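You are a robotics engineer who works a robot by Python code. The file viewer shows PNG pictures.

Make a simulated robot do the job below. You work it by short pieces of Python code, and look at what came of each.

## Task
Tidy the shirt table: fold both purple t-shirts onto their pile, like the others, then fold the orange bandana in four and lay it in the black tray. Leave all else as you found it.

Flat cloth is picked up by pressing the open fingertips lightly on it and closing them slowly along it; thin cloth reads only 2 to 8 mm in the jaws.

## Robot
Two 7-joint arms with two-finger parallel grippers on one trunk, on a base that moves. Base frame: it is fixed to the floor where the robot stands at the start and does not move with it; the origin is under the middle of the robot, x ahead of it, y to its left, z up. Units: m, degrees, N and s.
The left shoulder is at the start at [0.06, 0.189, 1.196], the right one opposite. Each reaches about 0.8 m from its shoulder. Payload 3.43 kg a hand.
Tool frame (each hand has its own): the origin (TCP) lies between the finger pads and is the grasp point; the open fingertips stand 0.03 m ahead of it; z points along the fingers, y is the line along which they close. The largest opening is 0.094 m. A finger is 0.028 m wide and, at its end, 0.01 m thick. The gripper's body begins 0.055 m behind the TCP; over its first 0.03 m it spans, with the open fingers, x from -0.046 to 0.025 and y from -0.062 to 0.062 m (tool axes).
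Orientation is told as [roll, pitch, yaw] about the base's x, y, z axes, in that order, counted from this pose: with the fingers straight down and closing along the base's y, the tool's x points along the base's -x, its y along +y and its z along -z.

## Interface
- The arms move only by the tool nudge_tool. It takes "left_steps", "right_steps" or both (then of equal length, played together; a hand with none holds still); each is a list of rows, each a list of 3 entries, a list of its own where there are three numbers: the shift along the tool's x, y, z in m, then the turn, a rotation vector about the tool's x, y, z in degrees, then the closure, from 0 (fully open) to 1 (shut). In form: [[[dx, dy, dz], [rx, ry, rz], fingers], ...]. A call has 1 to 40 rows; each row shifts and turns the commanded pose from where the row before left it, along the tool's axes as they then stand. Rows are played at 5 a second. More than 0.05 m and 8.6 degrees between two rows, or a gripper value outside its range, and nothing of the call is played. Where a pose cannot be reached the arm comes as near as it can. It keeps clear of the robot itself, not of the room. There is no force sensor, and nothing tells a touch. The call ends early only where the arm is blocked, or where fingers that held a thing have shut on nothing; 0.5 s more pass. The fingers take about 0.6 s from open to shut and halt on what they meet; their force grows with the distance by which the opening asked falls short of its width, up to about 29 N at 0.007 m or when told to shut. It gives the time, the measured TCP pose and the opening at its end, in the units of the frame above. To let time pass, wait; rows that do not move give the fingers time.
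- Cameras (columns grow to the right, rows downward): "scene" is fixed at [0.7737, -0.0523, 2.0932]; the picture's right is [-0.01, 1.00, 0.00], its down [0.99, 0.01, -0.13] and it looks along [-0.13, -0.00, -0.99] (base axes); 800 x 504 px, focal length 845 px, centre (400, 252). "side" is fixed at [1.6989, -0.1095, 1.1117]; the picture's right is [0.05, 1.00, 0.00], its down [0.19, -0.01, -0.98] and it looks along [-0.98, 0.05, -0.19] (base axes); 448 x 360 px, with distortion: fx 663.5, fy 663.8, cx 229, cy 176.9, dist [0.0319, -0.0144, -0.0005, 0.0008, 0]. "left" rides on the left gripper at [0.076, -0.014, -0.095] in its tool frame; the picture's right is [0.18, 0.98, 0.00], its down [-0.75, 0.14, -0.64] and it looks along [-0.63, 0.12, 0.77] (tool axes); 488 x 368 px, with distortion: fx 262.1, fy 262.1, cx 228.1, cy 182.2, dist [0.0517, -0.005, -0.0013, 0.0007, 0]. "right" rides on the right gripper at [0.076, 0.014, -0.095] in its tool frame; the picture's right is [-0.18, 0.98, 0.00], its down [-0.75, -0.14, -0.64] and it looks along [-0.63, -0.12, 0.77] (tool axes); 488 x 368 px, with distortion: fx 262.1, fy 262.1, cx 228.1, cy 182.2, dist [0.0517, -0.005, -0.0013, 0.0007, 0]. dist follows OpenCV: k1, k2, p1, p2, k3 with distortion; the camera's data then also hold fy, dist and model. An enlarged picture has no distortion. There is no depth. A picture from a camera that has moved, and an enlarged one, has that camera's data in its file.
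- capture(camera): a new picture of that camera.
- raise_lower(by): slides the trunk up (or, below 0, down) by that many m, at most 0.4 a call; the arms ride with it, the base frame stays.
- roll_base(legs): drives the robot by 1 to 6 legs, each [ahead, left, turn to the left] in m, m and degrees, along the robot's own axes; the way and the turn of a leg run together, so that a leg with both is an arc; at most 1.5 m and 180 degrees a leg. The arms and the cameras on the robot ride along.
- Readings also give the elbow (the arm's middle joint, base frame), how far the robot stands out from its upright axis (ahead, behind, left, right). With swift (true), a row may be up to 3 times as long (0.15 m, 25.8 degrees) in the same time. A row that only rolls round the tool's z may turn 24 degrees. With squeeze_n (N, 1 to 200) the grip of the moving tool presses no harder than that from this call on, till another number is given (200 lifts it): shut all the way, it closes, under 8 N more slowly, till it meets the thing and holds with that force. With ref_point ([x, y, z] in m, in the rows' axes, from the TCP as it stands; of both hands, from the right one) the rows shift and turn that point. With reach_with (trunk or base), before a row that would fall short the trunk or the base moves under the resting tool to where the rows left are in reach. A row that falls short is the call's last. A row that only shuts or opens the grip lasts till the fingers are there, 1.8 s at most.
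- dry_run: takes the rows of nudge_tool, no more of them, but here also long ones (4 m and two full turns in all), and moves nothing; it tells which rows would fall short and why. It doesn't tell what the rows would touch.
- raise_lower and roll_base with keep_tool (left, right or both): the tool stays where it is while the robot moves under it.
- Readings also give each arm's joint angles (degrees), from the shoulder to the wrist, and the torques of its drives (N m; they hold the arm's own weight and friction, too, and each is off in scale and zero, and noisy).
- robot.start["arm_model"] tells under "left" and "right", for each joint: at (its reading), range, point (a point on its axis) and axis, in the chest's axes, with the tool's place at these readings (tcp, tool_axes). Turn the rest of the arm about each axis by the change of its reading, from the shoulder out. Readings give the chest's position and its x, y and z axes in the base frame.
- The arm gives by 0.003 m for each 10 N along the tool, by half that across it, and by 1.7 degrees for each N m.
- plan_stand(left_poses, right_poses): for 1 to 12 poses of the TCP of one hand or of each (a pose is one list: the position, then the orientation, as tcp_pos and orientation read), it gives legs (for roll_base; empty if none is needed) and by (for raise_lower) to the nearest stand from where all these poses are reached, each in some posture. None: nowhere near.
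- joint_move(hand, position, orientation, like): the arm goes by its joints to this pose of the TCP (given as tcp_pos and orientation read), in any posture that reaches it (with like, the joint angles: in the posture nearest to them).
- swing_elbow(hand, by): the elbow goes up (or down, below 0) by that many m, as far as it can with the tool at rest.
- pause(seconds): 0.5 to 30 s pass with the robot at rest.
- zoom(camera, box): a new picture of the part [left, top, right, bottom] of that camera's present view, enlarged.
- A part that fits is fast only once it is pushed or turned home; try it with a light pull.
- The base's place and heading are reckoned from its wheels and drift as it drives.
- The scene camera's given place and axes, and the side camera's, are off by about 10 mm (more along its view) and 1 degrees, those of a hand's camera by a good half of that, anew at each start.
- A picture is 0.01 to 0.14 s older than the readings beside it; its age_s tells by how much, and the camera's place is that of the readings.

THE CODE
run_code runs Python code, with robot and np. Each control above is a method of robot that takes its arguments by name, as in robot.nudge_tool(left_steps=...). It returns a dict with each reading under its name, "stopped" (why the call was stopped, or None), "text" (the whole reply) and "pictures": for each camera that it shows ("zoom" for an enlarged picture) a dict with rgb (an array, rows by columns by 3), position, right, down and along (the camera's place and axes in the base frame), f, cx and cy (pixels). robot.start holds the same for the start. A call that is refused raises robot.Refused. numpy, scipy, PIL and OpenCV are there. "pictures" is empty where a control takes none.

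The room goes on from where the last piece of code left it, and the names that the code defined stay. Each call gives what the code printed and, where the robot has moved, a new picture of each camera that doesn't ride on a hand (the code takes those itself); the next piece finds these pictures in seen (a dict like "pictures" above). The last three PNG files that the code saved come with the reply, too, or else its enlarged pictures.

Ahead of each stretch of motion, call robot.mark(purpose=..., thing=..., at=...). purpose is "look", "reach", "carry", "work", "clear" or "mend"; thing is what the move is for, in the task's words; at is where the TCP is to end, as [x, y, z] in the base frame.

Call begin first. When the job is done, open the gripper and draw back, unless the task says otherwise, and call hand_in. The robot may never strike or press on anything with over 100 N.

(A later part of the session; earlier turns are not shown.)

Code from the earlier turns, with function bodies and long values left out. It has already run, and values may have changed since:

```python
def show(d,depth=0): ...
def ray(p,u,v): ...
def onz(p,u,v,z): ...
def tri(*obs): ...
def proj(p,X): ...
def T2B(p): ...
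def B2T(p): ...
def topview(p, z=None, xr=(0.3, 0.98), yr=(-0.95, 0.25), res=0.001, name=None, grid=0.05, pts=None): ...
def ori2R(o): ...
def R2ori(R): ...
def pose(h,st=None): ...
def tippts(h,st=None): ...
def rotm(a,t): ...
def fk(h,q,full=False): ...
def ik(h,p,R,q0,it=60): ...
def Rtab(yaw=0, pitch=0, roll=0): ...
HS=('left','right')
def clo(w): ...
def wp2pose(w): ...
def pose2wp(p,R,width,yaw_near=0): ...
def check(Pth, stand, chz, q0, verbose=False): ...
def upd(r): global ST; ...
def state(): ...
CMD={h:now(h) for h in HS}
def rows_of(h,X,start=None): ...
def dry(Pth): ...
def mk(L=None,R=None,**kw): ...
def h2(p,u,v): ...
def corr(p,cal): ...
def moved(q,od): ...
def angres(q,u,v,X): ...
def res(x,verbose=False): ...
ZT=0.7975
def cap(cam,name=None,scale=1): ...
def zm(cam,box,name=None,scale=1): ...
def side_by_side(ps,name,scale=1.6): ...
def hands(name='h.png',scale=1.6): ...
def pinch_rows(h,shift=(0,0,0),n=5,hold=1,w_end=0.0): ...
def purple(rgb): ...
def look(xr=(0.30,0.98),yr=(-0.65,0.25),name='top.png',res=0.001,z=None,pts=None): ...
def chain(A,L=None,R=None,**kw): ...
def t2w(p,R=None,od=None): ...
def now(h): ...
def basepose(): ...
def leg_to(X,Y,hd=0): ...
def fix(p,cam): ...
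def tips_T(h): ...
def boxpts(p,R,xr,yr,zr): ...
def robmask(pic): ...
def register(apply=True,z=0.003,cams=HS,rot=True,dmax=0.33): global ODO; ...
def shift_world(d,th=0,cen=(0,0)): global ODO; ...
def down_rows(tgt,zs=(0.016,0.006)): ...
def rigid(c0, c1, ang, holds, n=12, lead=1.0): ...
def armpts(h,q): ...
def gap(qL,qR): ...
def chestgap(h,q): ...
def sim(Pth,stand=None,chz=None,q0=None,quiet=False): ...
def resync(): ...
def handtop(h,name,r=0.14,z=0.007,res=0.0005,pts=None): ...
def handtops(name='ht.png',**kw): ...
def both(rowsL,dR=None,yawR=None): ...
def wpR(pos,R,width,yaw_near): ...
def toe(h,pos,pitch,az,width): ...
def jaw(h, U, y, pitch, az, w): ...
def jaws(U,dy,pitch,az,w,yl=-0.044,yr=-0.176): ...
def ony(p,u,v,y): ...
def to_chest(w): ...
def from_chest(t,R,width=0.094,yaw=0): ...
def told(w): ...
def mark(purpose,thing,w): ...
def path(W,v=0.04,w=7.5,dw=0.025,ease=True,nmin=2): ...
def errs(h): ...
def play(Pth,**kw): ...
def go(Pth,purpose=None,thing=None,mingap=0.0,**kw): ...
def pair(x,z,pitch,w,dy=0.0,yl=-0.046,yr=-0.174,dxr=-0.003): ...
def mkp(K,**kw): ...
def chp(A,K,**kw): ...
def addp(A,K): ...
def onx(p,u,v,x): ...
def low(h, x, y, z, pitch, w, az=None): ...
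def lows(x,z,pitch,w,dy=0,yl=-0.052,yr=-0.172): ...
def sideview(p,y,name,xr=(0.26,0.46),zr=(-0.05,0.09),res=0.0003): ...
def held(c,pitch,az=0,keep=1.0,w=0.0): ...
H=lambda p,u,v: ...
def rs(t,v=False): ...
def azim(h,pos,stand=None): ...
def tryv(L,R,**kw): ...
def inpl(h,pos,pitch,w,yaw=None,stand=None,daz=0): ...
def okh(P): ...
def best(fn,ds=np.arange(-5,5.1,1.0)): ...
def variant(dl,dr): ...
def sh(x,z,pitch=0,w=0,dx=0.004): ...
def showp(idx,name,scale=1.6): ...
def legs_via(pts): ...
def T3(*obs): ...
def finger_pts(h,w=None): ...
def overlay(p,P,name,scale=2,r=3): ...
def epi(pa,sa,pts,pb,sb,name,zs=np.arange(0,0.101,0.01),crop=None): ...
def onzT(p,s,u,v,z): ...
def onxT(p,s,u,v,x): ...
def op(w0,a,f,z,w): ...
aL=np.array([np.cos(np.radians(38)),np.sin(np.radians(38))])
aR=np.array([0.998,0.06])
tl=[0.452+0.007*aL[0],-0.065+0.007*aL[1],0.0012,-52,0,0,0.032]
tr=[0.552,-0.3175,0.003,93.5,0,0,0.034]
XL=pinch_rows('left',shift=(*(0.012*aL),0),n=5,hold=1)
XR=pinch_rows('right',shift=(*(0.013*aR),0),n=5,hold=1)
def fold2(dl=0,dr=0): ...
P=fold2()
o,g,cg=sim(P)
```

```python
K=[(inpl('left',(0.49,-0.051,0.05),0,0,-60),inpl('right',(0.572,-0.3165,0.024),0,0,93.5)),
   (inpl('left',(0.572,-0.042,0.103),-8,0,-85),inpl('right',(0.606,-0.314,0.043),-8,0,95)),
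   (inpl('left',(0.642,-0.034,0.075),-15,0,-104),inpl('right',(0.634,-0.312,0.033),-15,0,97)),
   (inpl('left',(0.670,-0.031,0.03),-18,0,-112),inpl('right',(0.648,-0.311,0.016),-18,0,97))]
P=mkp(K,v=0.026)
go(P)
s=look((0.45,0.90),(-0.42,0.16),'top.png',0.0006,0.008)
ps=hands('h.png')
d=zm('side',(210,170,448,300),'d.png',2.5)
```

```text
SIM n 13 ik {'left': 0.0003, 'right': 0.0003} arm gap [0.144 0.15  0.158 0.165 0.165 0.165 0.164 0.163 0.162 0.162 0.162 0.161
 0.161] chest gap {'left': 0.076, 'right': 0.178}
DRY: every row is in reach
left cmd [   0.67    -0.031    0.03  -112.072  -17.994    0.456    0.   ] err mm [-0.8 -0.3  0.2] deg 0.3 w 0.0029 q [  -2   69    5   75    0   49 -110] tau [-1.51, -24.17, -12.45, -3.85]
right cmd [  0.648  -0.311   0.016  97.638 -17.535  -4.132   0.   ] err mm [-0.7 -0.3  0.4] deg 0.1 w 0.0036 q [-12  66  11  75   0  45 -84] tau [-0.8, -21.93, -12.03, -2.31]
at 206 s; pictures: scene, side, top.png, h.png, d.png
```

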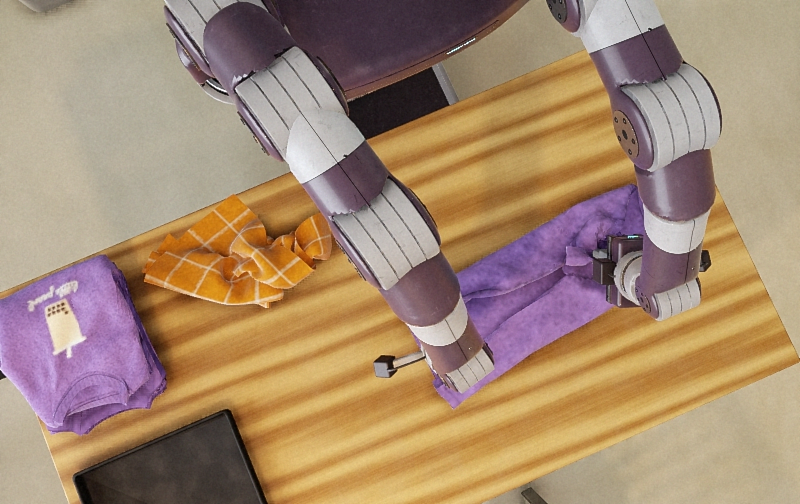

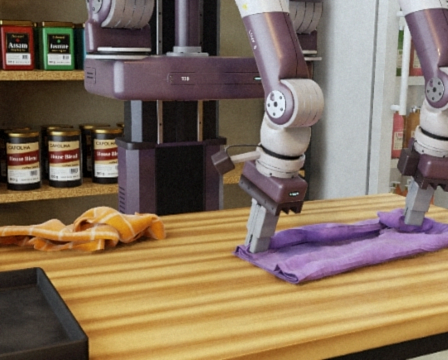

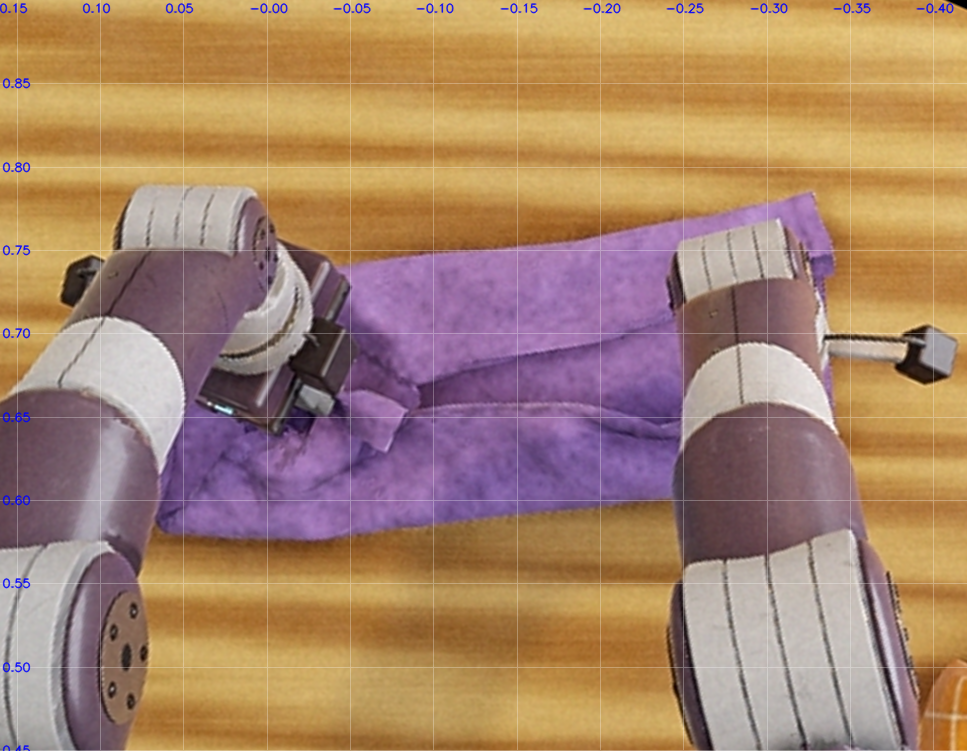

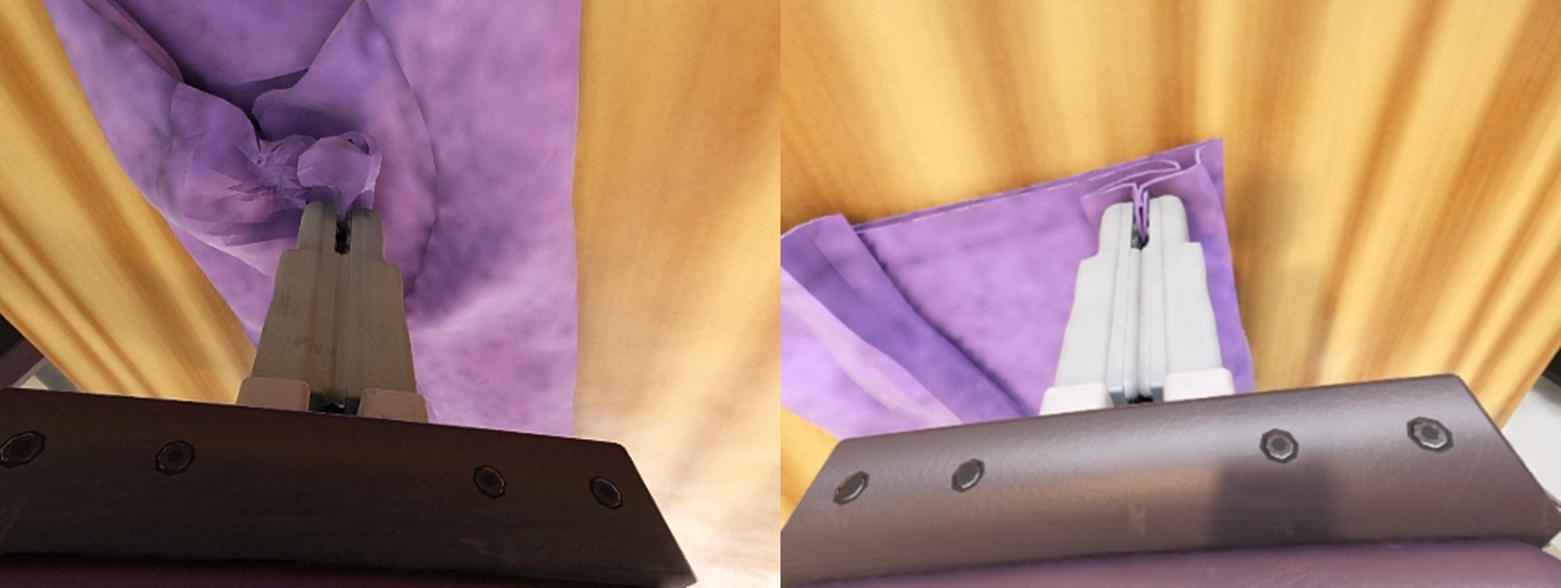

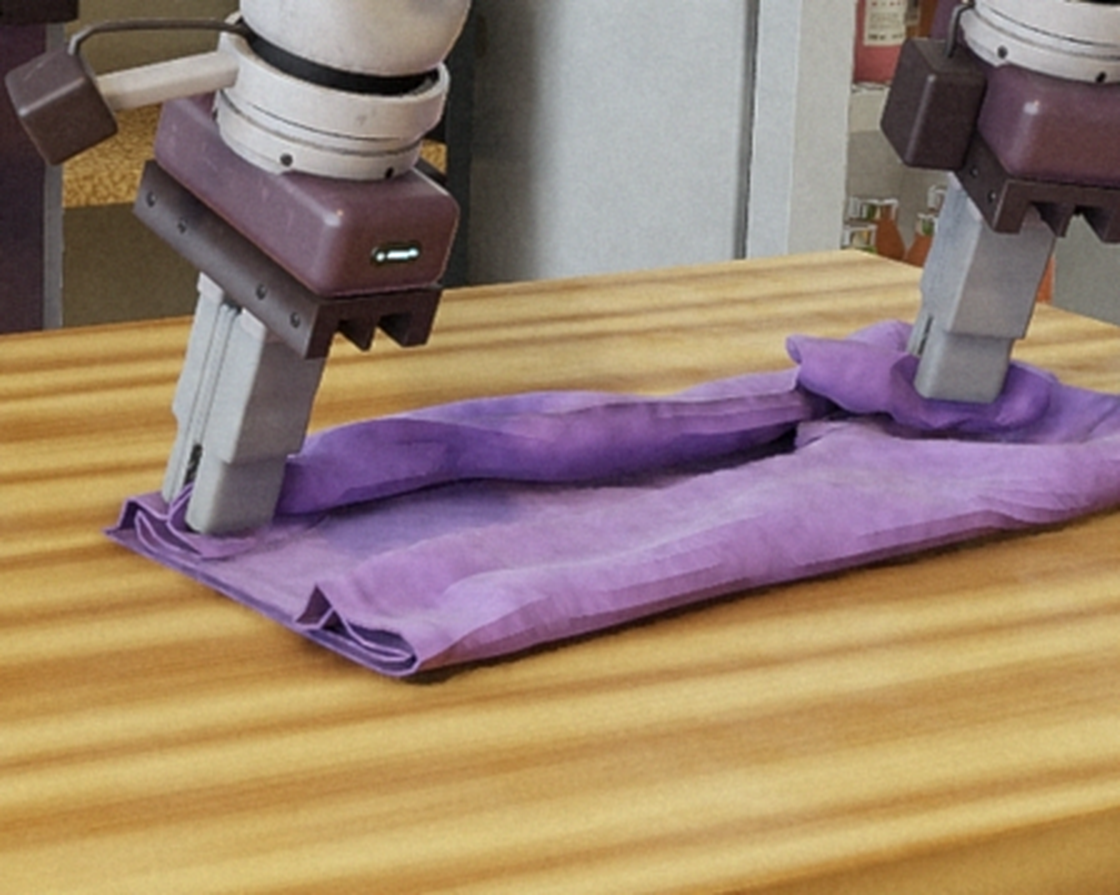

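```python
dl=np.array([np.cos(np.radians(-22)),np.sin(np.radians(-22))]); dr=np.array([0.993,0.12])
def fw(h,p0,dv,f,z,pit,w,yaw): return inpl(h,(*(np.array(p0)+dv*f),z),pit,w,yaw)
pl=(0.670,-0.031); pr=(0.648,-0.311)
K1=[(fw('left',pl,dl,0.006,0.030,-17,0.014,-112),fw('right',pr,dr,0.006,0.017,-17,0.014,97)),
    (fw('left',pl,dl,0.016,0.031,-15,0.028,-112),fw('right',pr,dr,0.015,0.018,-15,0.028,97)),
    (fw('left',pl,dl,0.030,0.032,-12,0.04,-112),fw('right',pr,dr,0.026,0.019,-12,0.04,97)),
    (fw('left',pl,dl,0.046,0.034,-8,0.044,-112),fw('right',pr,dr,0.037,0.022,-8,0.044,97)),
    (fw('left',pl,dl,0.058,0.042,-5,0.05,-111),fw('right',pr,dr,0.044,0.032,-5,0.05,97))]
P={'left':np.array([k[0] for k in K1]),'right':np.array([k[1] for k in K1])}
P=chp(P,[([0.715,-0.035,0.075,-100,0,0,0.07],[0.695,-0.295,0.06,97,0,0,0.07]),([0.662,0.0,0.085,-84,0,0,0.094],[0.69,-0.265,0.07,96,0,0,0.094])],v=0.035)
go(P)
s=look((0.45,0.90),(-0.42,0.16),'top.png',0.0006,0.008)
ps=hands('h.png')
d=zm('side',(210,170,448,300),'d.png',2.5)
```

```text
SIM n 10 ik {'left': 0.0002, 'right': 0.0003} arm gap [0.158 0.154 0.149 0.144 0.141 0.144 0.148 0.15  0.152 0.153] chest gap {'left': 0.234, 'right': 0.224}
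DRY: every row is in reach
left cmd [  0.662  -0.      0.085 -84.     -0.     -0.      0.094] err mm [-0.5 -0.5  0.7] deg 0.2 w 0.0939 q [  2  46  14 100   0  20 -87] tau [-0.99, -20.76, -11.52, -3.69]
right cmd [ 0.69  -0.265  0.07  96.    -0.    -0.     0.094] err mm [-0.6 -0.8 -0.1] deg 0.3 w 0.0936 q [-17  52  14  85   0  28 -79] tau [-0.54, -21.46, -12.71, -2.55]
at 209 s; pictures: scene, side, top.png, h.png, d.png
```

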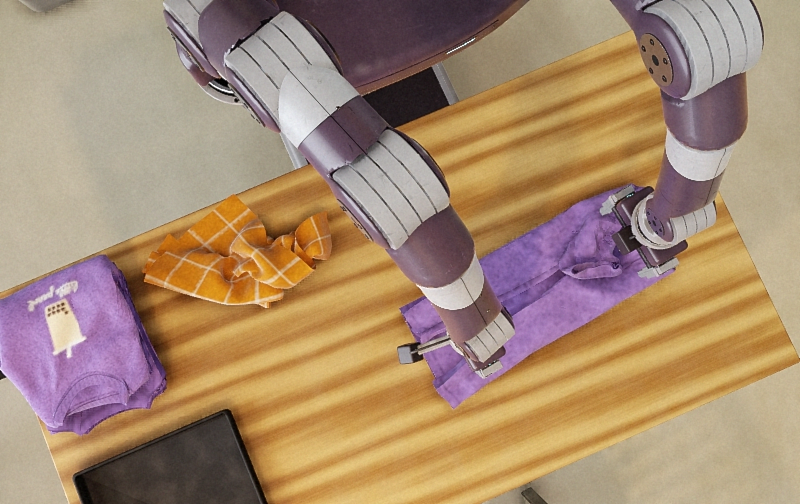

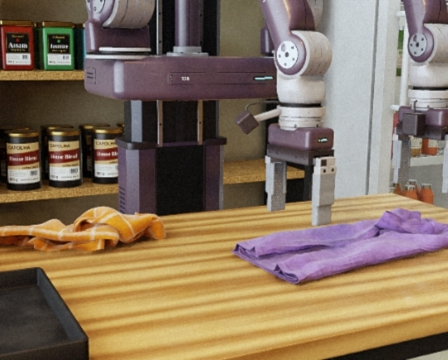

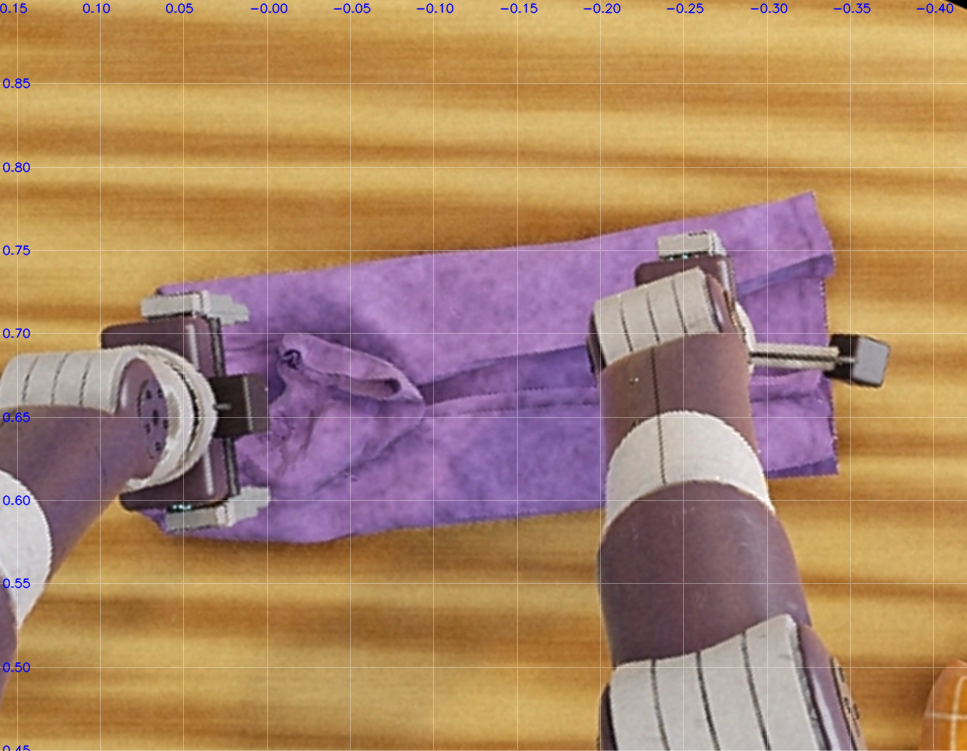

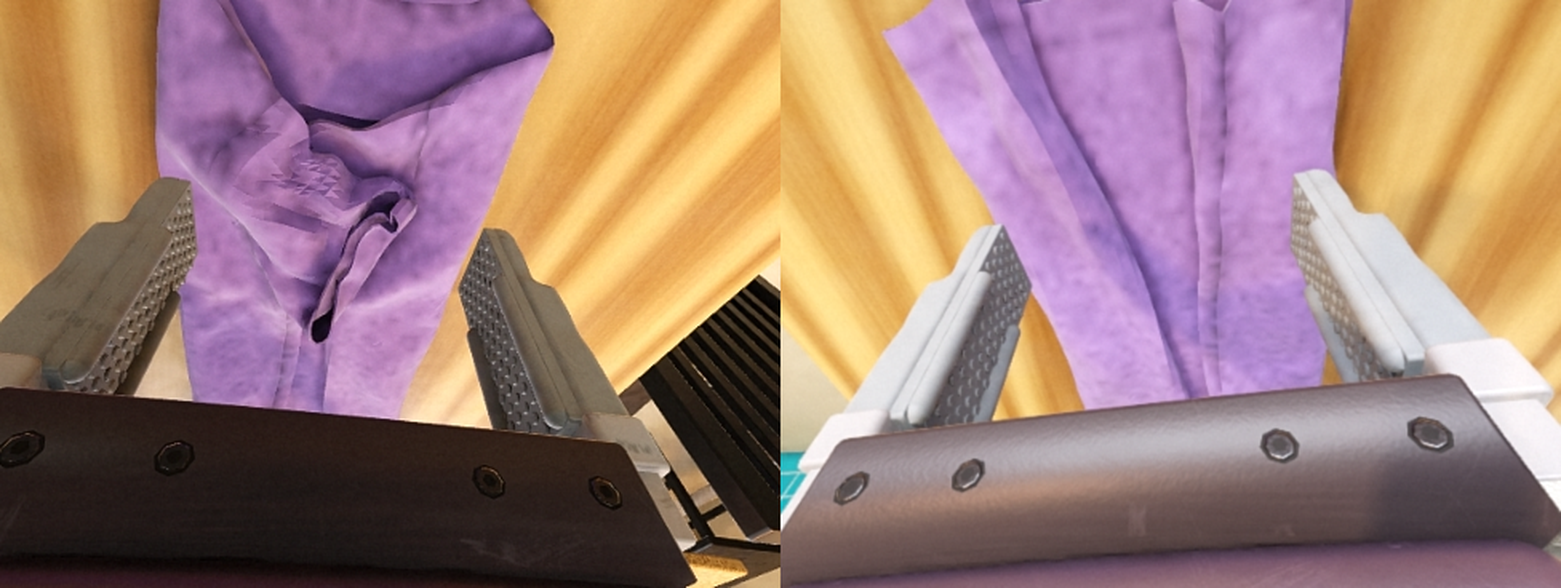

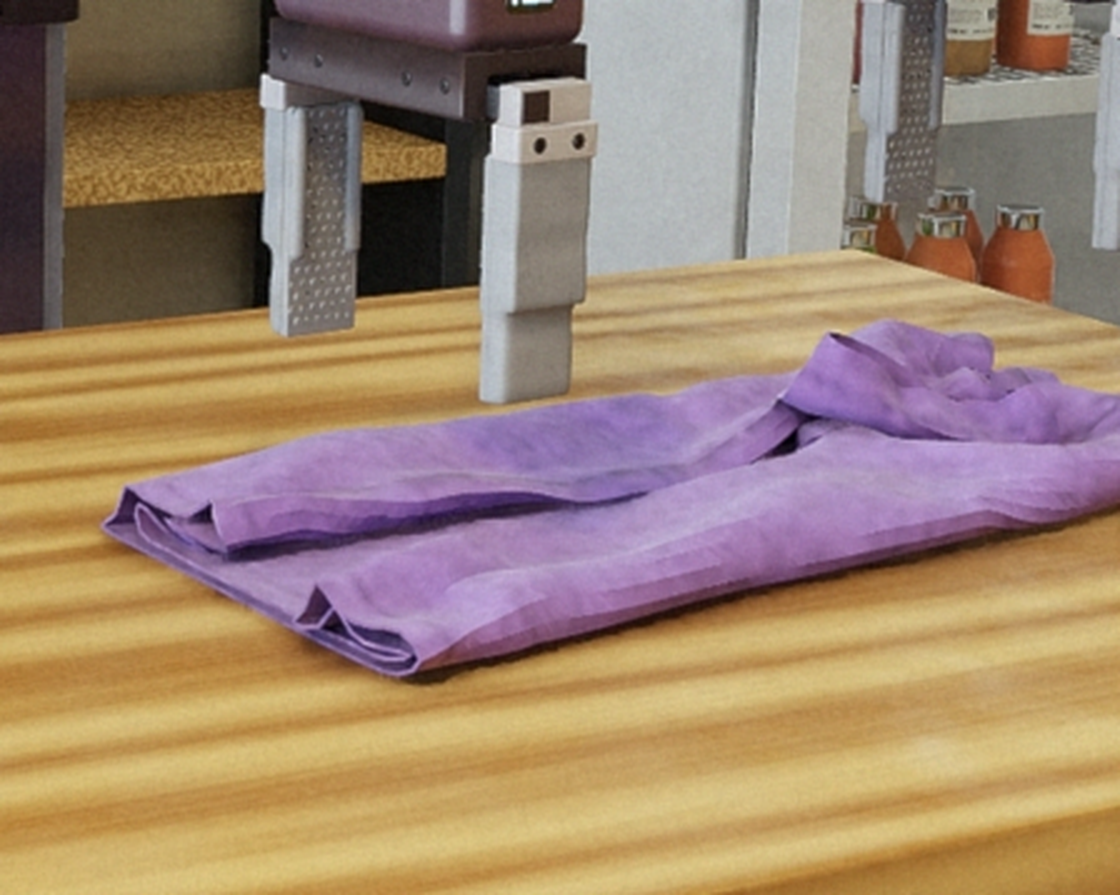

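```python
sz=zm('scene',(400,170,690,420)); topview(sz,z=ZT+0.012,xr=(0.55,0.82),yr=(-0.37,0.12),res=0.0004,name='top.png',grid=0.025)
a=zm('left',(130,40,330,240),'zl.png',2.4)
print(T3((d,2.5,830,336),(ps[0],1.6,320,335)),T3((d,2.5,985,337),(ps[0],1.6,400,190)))
def slide_plan(stand_y=-0.21):
    L=[0.697,-0.063,0.008,-114,0,0,0.02]; R=[0.638,-0.3145,0.0045,6.3,0,0,0.037]
    c0=np.array([0.655,0.08])+0.206*np.array([0.11,-0.994]); c1=np.array([0.305+0.206,stand_y]); K=[]
    for f in np.linspace(0,1,9):
        a=np.radians(83.7*f); Rm=np.array([[np.cos(a),-np.sin(a)],[np.sin(a),np.cos(a)]]); c=c0+(c1-c0)*f
        K.append(tuple([*(c+Rm@(np.array(w[:2])-c0)),w[2],w[3]+83.7*f,0,0,w[6]] for w in (L,R)))
    return K
K=slide_plan(); Pt={'left':np.array([k[0] for k in K]),'right':np.array([k[1] for k in K])}
o,g,cg=sim(Pt,stand=(0.125,-0.21,0)); print(np.round(Pt['left'][-1],3),np.round(Pt['right'][-1],3)); print(np.c_[np.round(o['left'][1]),np.round(o['right'][1])].astype(int))
```

```text
(array([ 0.6694, -0.0849,  0.0518]), array([2.3, 2.3])) (array([ 0.6765, -0.0064,  0.0431]), array([13.9, 13.9]))
SIM n 9 ik {'left': 0.0003, 'right': 0.0} arm gap [0.133 0.133 0.133 0.133 0.133 0.129 0.103 0.074 0.044] chest gap {'left': 0.112, 'right': 0.206}
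[  0.452  -0.184   0.008 -30.3     0.      0.      0.02 ] [ 0.695 -0.27   0.004 90.     0.     0.     0.037]
[[  -5   78    3   61    0   39 -109  -10   66   13   74    0   27    4]
 [  -6   71    7   71    0   32  -98   -8   68   12   71    0   30   -8]
 [  -8   66   11   79    0   25  -85   -7   71   10   67    0   33  -20]
 [ -10   61   14   86    0   19  -73   -7   73    8   63    0   36  -31]
 [ -13   58   17   92    0   14  -59   -7   76    6   59    0   39  -41]
 [ -16   55   19   97    1    9  -46   -8   78    5   56    0   41  -51]
 [ -21   53   21  101    1    5  -32  -10   80    4   54    0   43  -60]
 [ -26   52   22  105    4    1  -19  -12   81    3   53    0   44  -68]
 [ -31   49   27  105   11    0  -10  -14   80    3   53    0   43  -76]]
at 209 s; pictures: top.png, zl.png
```

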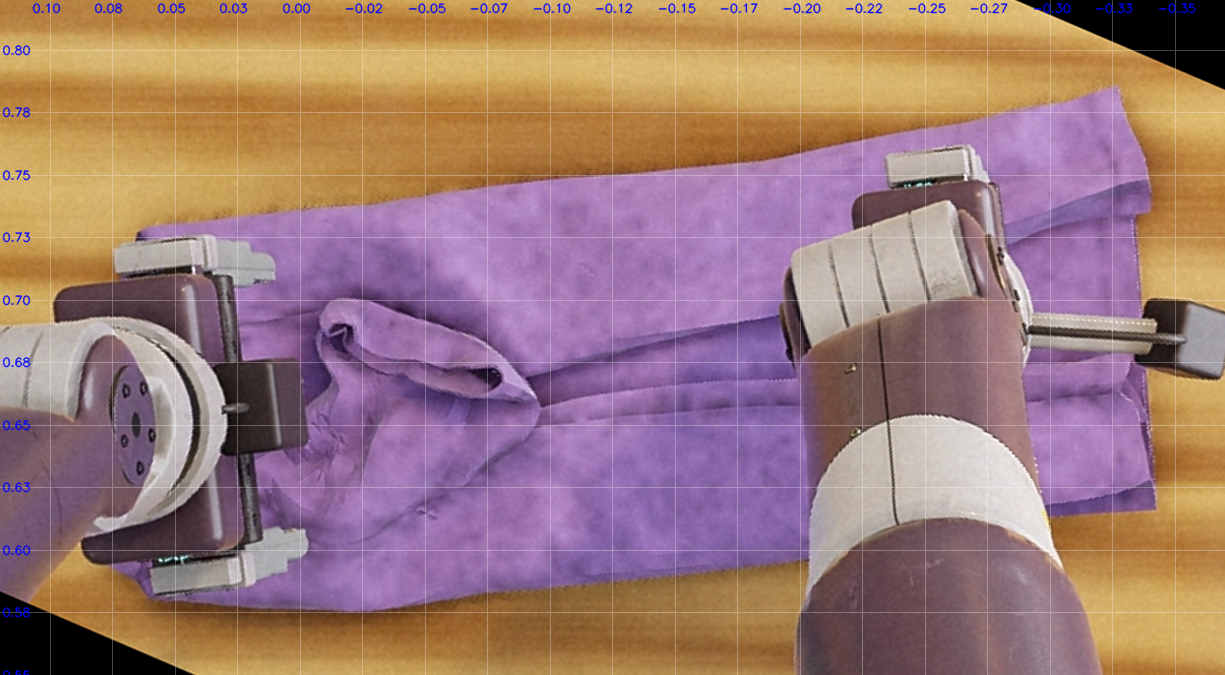

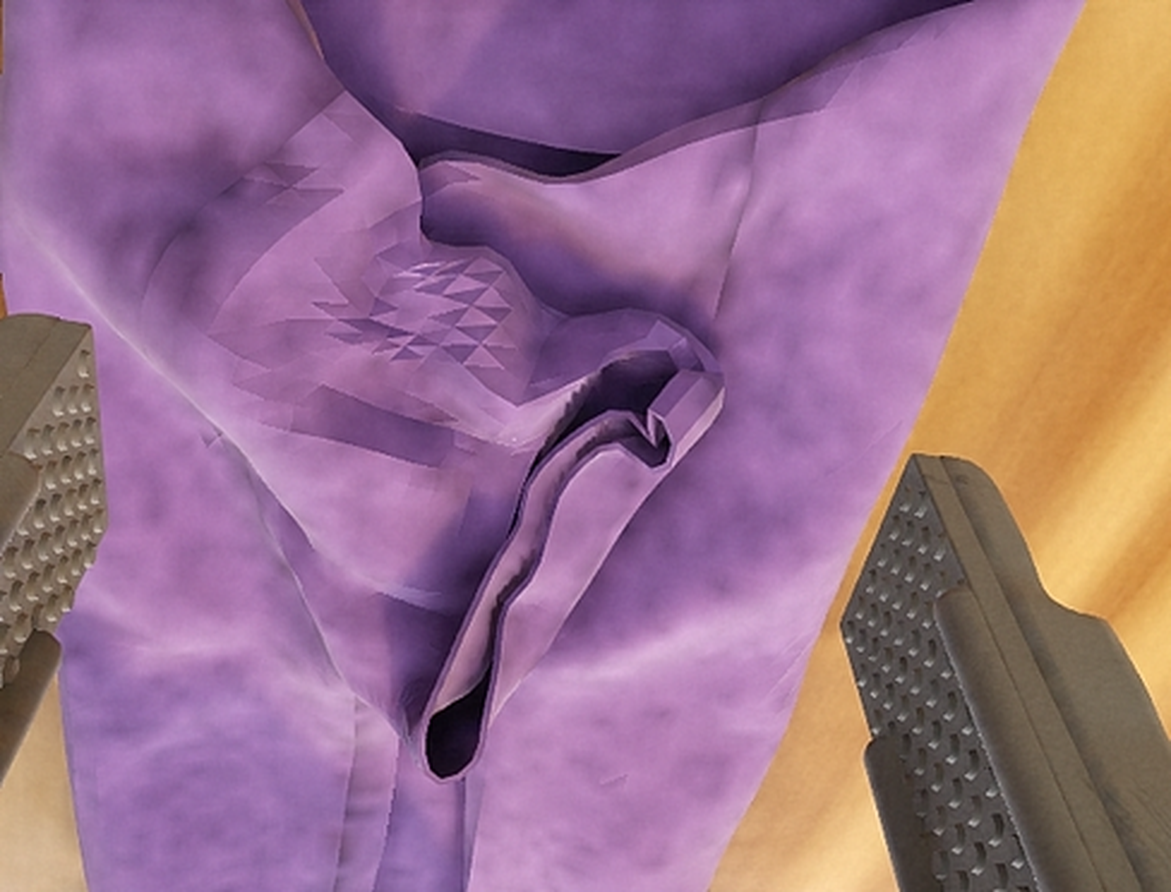

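```python
robot.mark(purpose='reach',thing='purple t-shirt: stand for turning the strip',at=[float(v) for v in told([0.645,-0.045,0.04,-112,0,0,0.02])[0]])
r=upd(robot.roll_base(legs=[leg_to(0.128,-0.21,0)]))
resync(); state()
register(apply=False)
ps=hands('h.png')
topview(ps[0],z=ZT+0.008,xr=(0.50,0.82),yr=(-0.2,0.12),res=0.0004,name='o1.png',grid=0.025)
topview(ps[1],z=ZT+0.008,xr=(0.50,0.82),yr=(-0.37,-0.05),res=0.0004,name='o2.png',grid=0.025);
```

```text
t 210.2 base [ 0.128 -0.208 -0.23 ] chest z 1.1998
left [  0.586   -0.0033   0.0866 -84.5299   0.1991   0.0191   0.0939] q [2.5, 45.8, 14.2, 99.4, -0.2, 20.4, -86.7] tau [-1.47, -19.8, -12.18, -4.05, -0.02, 0.05, -0.02]
right [ 0.6123 -0.2686  0.071  95.8701  0.2092 -0.079   0.0936] q [-17.1, 52.5, 14.6, 85.1, -0.3, 27.7, -78.6] tau [-0.08, -20.27, -13.31, -2.94, -0.02, 0.06, -0.16]
left shift mm [-3.3 -1.9] ncc 0.6 30133
right shift mm [-3.7 -9.6] ncc 0.633 24492
joint [-2.9 -6.5] -0.5364745194977708 0.6003592757735792
at 210 s; pictures: scene, side, h.png, o1.png, o2.png
```

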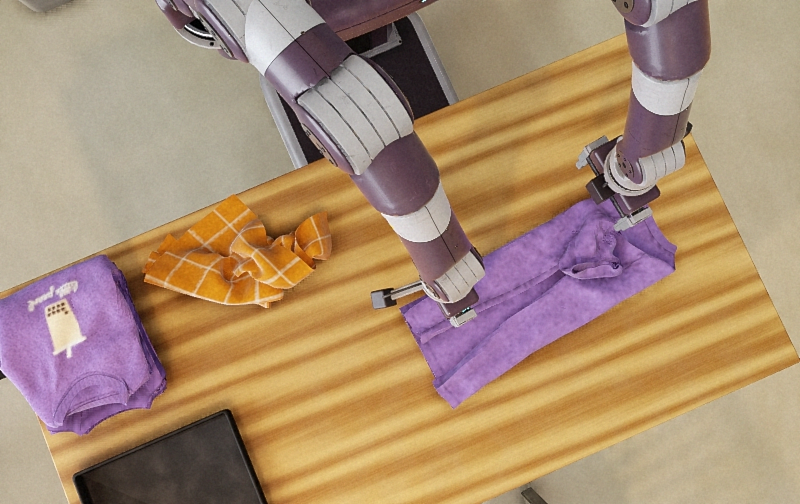

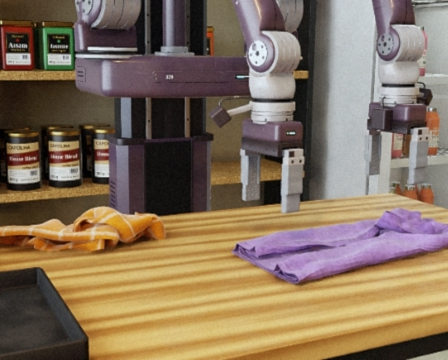

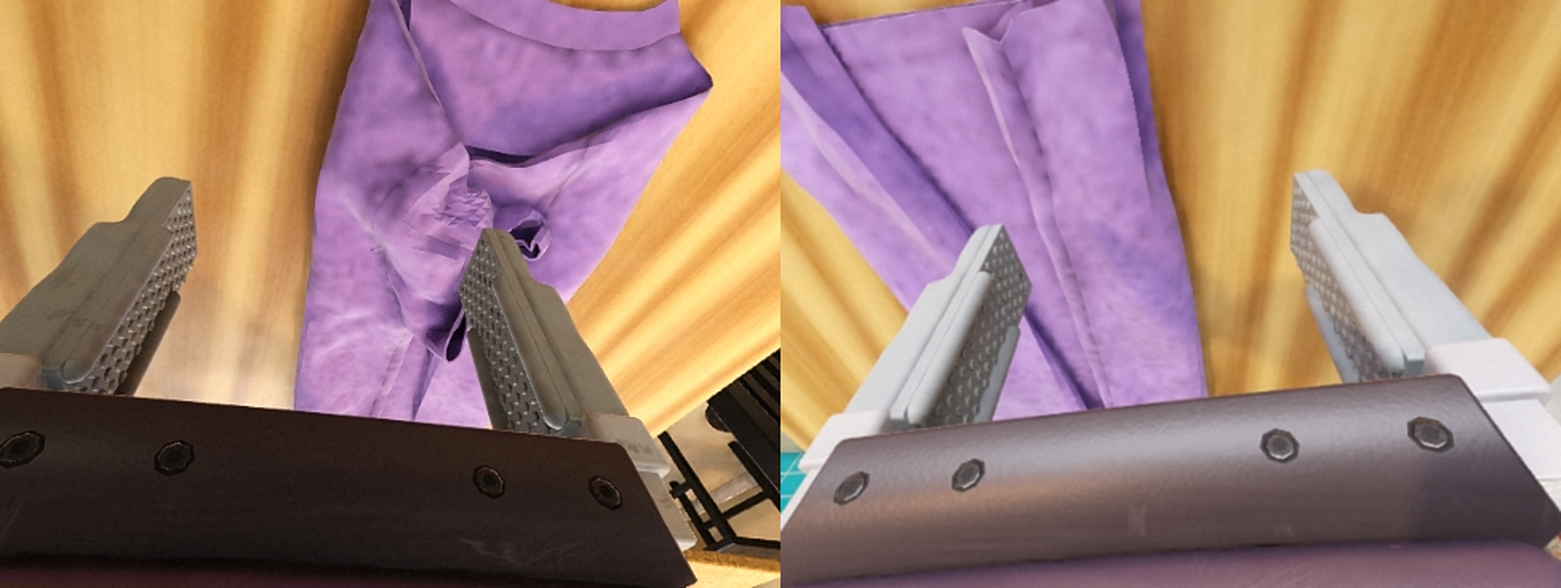

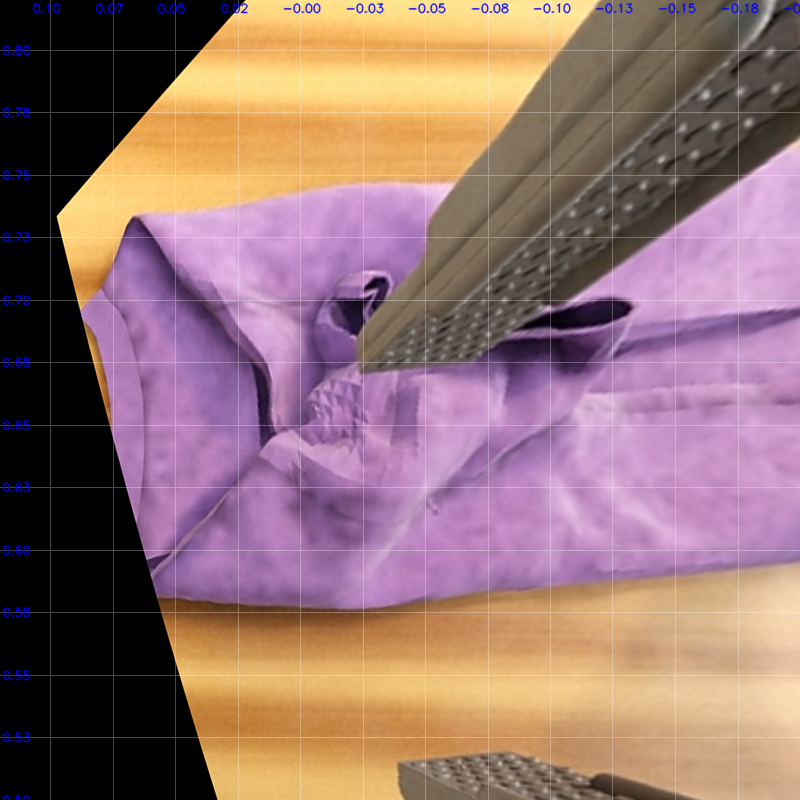

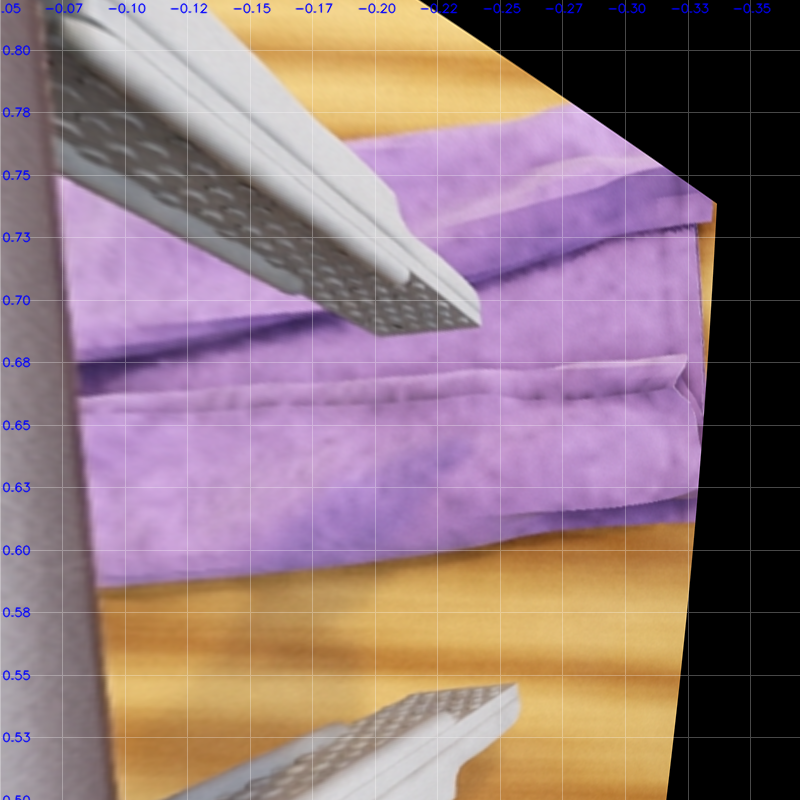

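```python
shift_world((-0.001,-0.005))
K=[([0.62,-0.03,0.07,-102,0,0,0.04],[0.63,-0.30,0.05,35,0,0,0.05]),
   ([0.641,-0.044,0.042,-112,0,0,0.016],[0.637,-0.3135,0.02,7,0,0,0.037]),
   ([0.650,-0.047,0.034,-112,0,0,0.016],[0.637,-0.3135,0.005,6.3,0,0,0.037])]
P=mkp(K,v=0.03,w=8.2)
R_=P['right'][-1]
P=chp(P,[([0.675,-0.057,0.031,-112,0,0,0.016],R_),([0.692,-0.064,0.021,-112,0,0,0.016],R_),([0.695,-0.065,0.009,-112,0,0,0.016],R_)],v=0.016)
go(P,'work','purple t-shirt: smooth the cuff and turn the strip')
s=look((0.45,0.90),(-0.42,0.16),'top.png',0.0006,0.008)
ps=hands('h.png')
d=zm('side',(210,170,448,300),'d.png',2.5)
```

```text
SIM n 18 ik {'left': 0.0003, 'right': 0.0002} arm gap (0.13, 17) chest gap {'left': 0.222, 'right': 0.225}
DRY: every row is in reach
left cmd [   0.695   -0.065    0.009 -112.      -0.      -0.       0.016] err mm [ 0.7 -0.1 -0.2] deg 0.3 w 0.016 q [  -4   75    4   63    0   37 -107] tau [-0.87, -25.63, -13.19, -4.85]
right cmd [ 0.637 -0.314  0.005  6.3   -0.    -0.     0.037] err mm [ 1.9 -0.2  2.5] deg 0.4 w 0.0367 q [-11  64  15  74   0  27   5] tau [-1.24, -17.71, -10.42, -2.24]
at 214 s; pictures: scene, side, top.png, h.png, d.png
```

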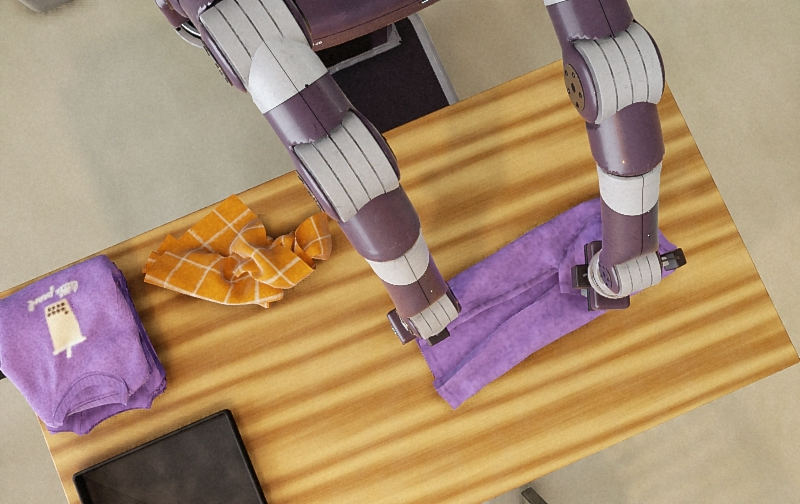

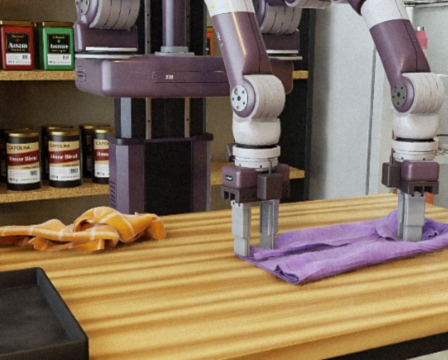

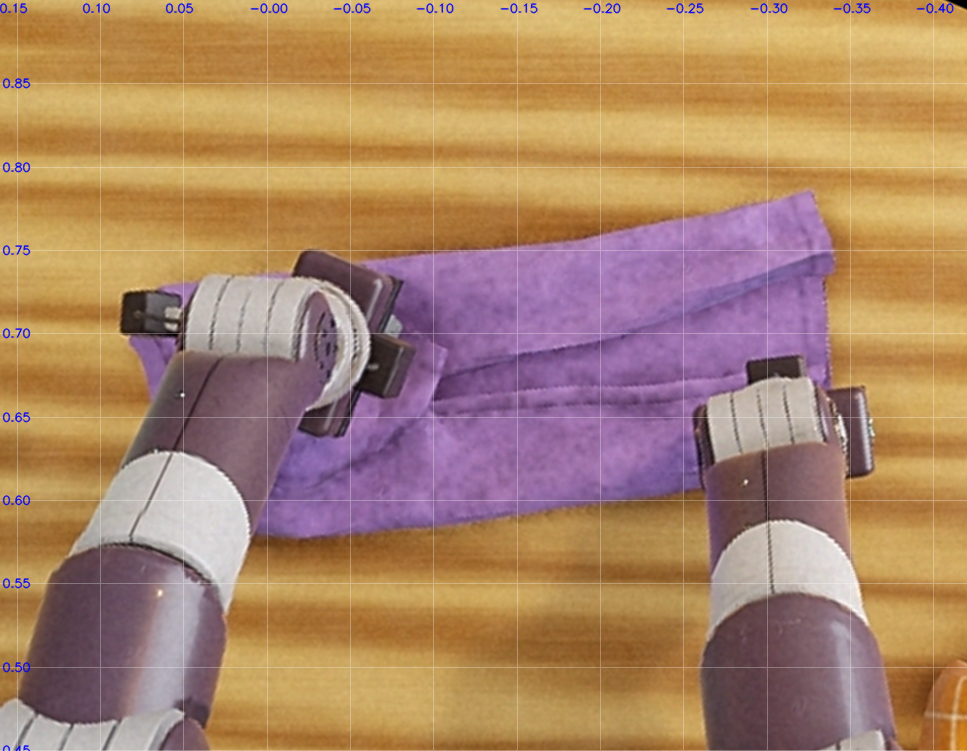

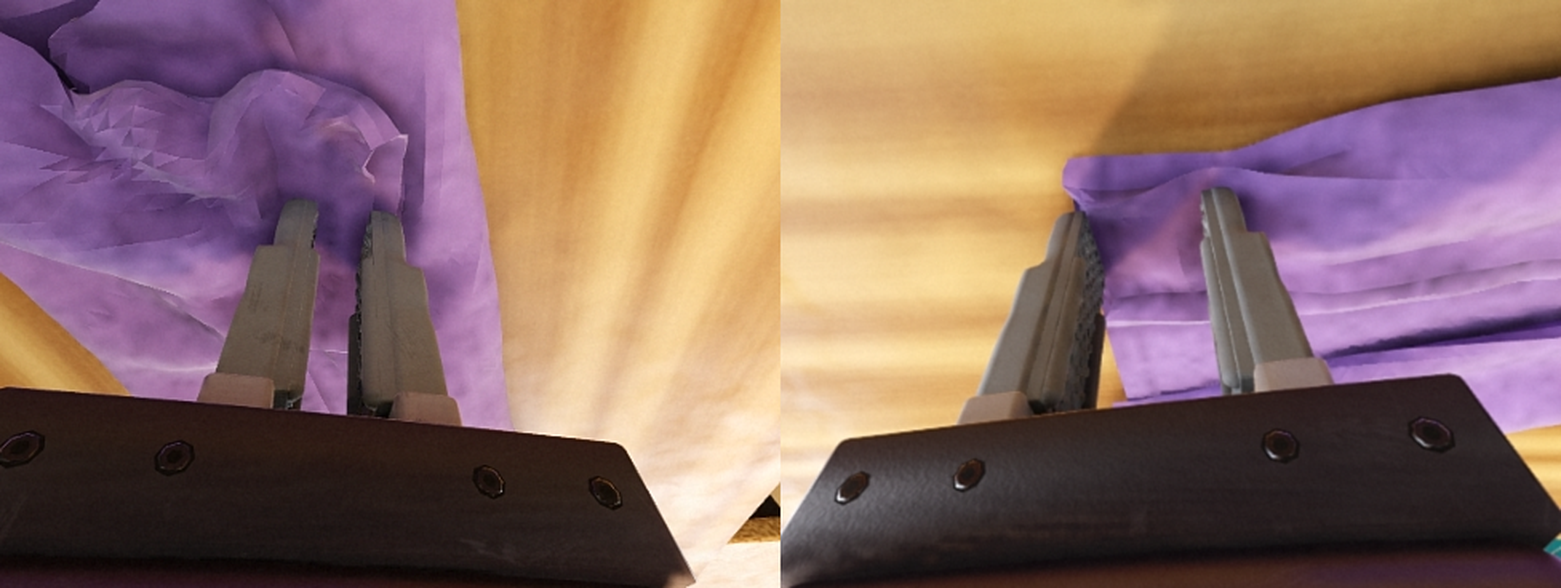

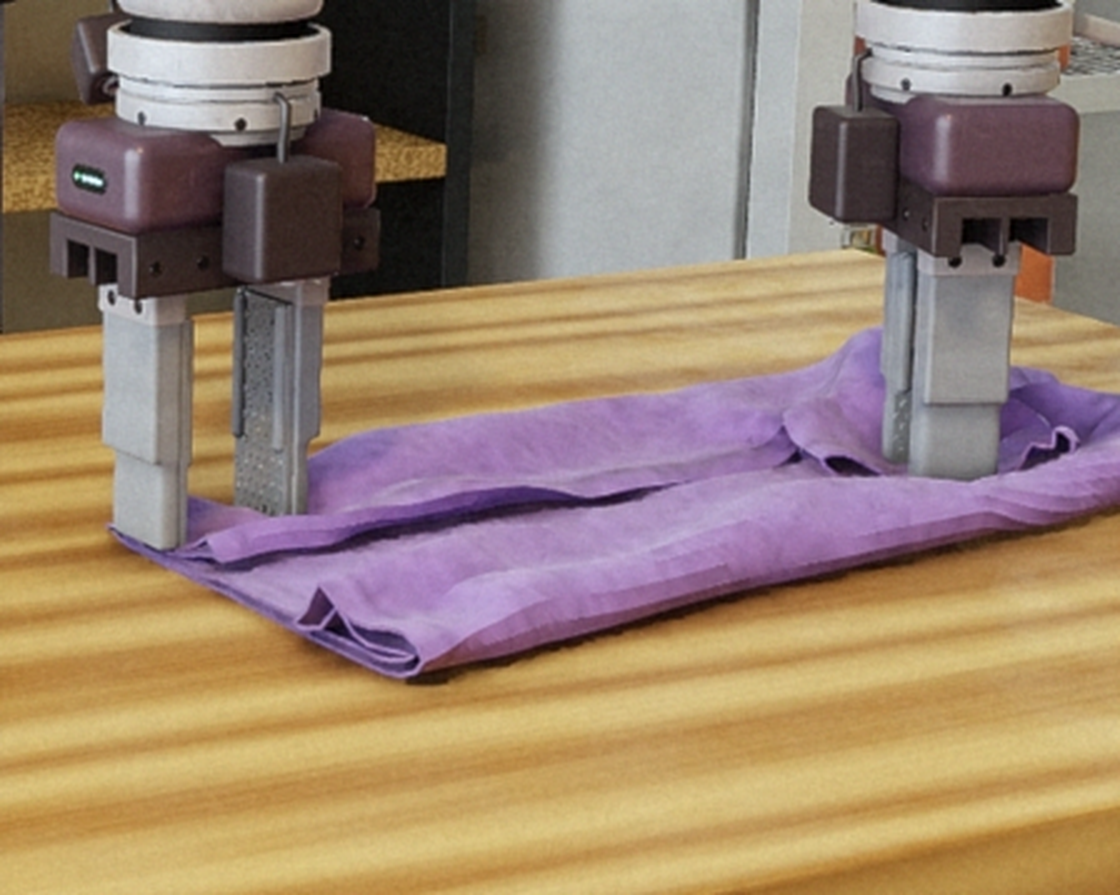

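```python
L=CMD['left'].copy(); R=CMD['right'].copy(); L[2]=0.0052; R[2]=0.0052
c0=np.array([0.655,0.08])+0.206*np.array([0.11,-0.994]); c1=np.array([0.307+0.206,-0.212])
W=rigid(c0,c1,83.7,{'left':L,'right':R},n=10)
for i,x in enumerate(W['right']): 
    v=x[:2]-W['left'][i][:2]; x[:2]+=v/np.linalg.norm(v)*0.003*min(1,i/4)
P0={'left':np.array([L]),'right':np.array([R])}
P1=path(W,v=0.022,w=5.5)
P={h:np.vstack([P0[h],P1[h]]) for h in HS}
go(P)
s=look((0.25,0.80),(-0.45,0.05),'top.png',0.0006,0.008)
ps=hands('h.png')
d=zm('side',(150,150,400,300),'d.png',2.5)
```

```text
SIM n 18 ik {'left': 0.0003, 'right': 0.0003} arm gap (0.044, 17) chest gap {'left': 0.114, 'right': 0.205}
DRY: every row is in reach
left cmd [  0.455  -0.188   0.005 -28.3    -0.     -0.      0.016] err mm [ 0.5 -0.   2.1] deg 0.5 w 0.0159 q [-31  49  25 107  10  -2  -7] tau [-1.75, -14.84, -7.27, -0.55]
right cmd [ 0.699 -0.274  0.005 90.    -0.    -0.     0.037] err mm [ 2.4 -0.8  2.2] deg 0.4 w 0.0367 q [-14  78   6  53   0  43 -76] tau [-1.91, -19.55, -10.76, -2.45]
at 219 s; pictures: scene, side, top.png, h.png, d.png
```

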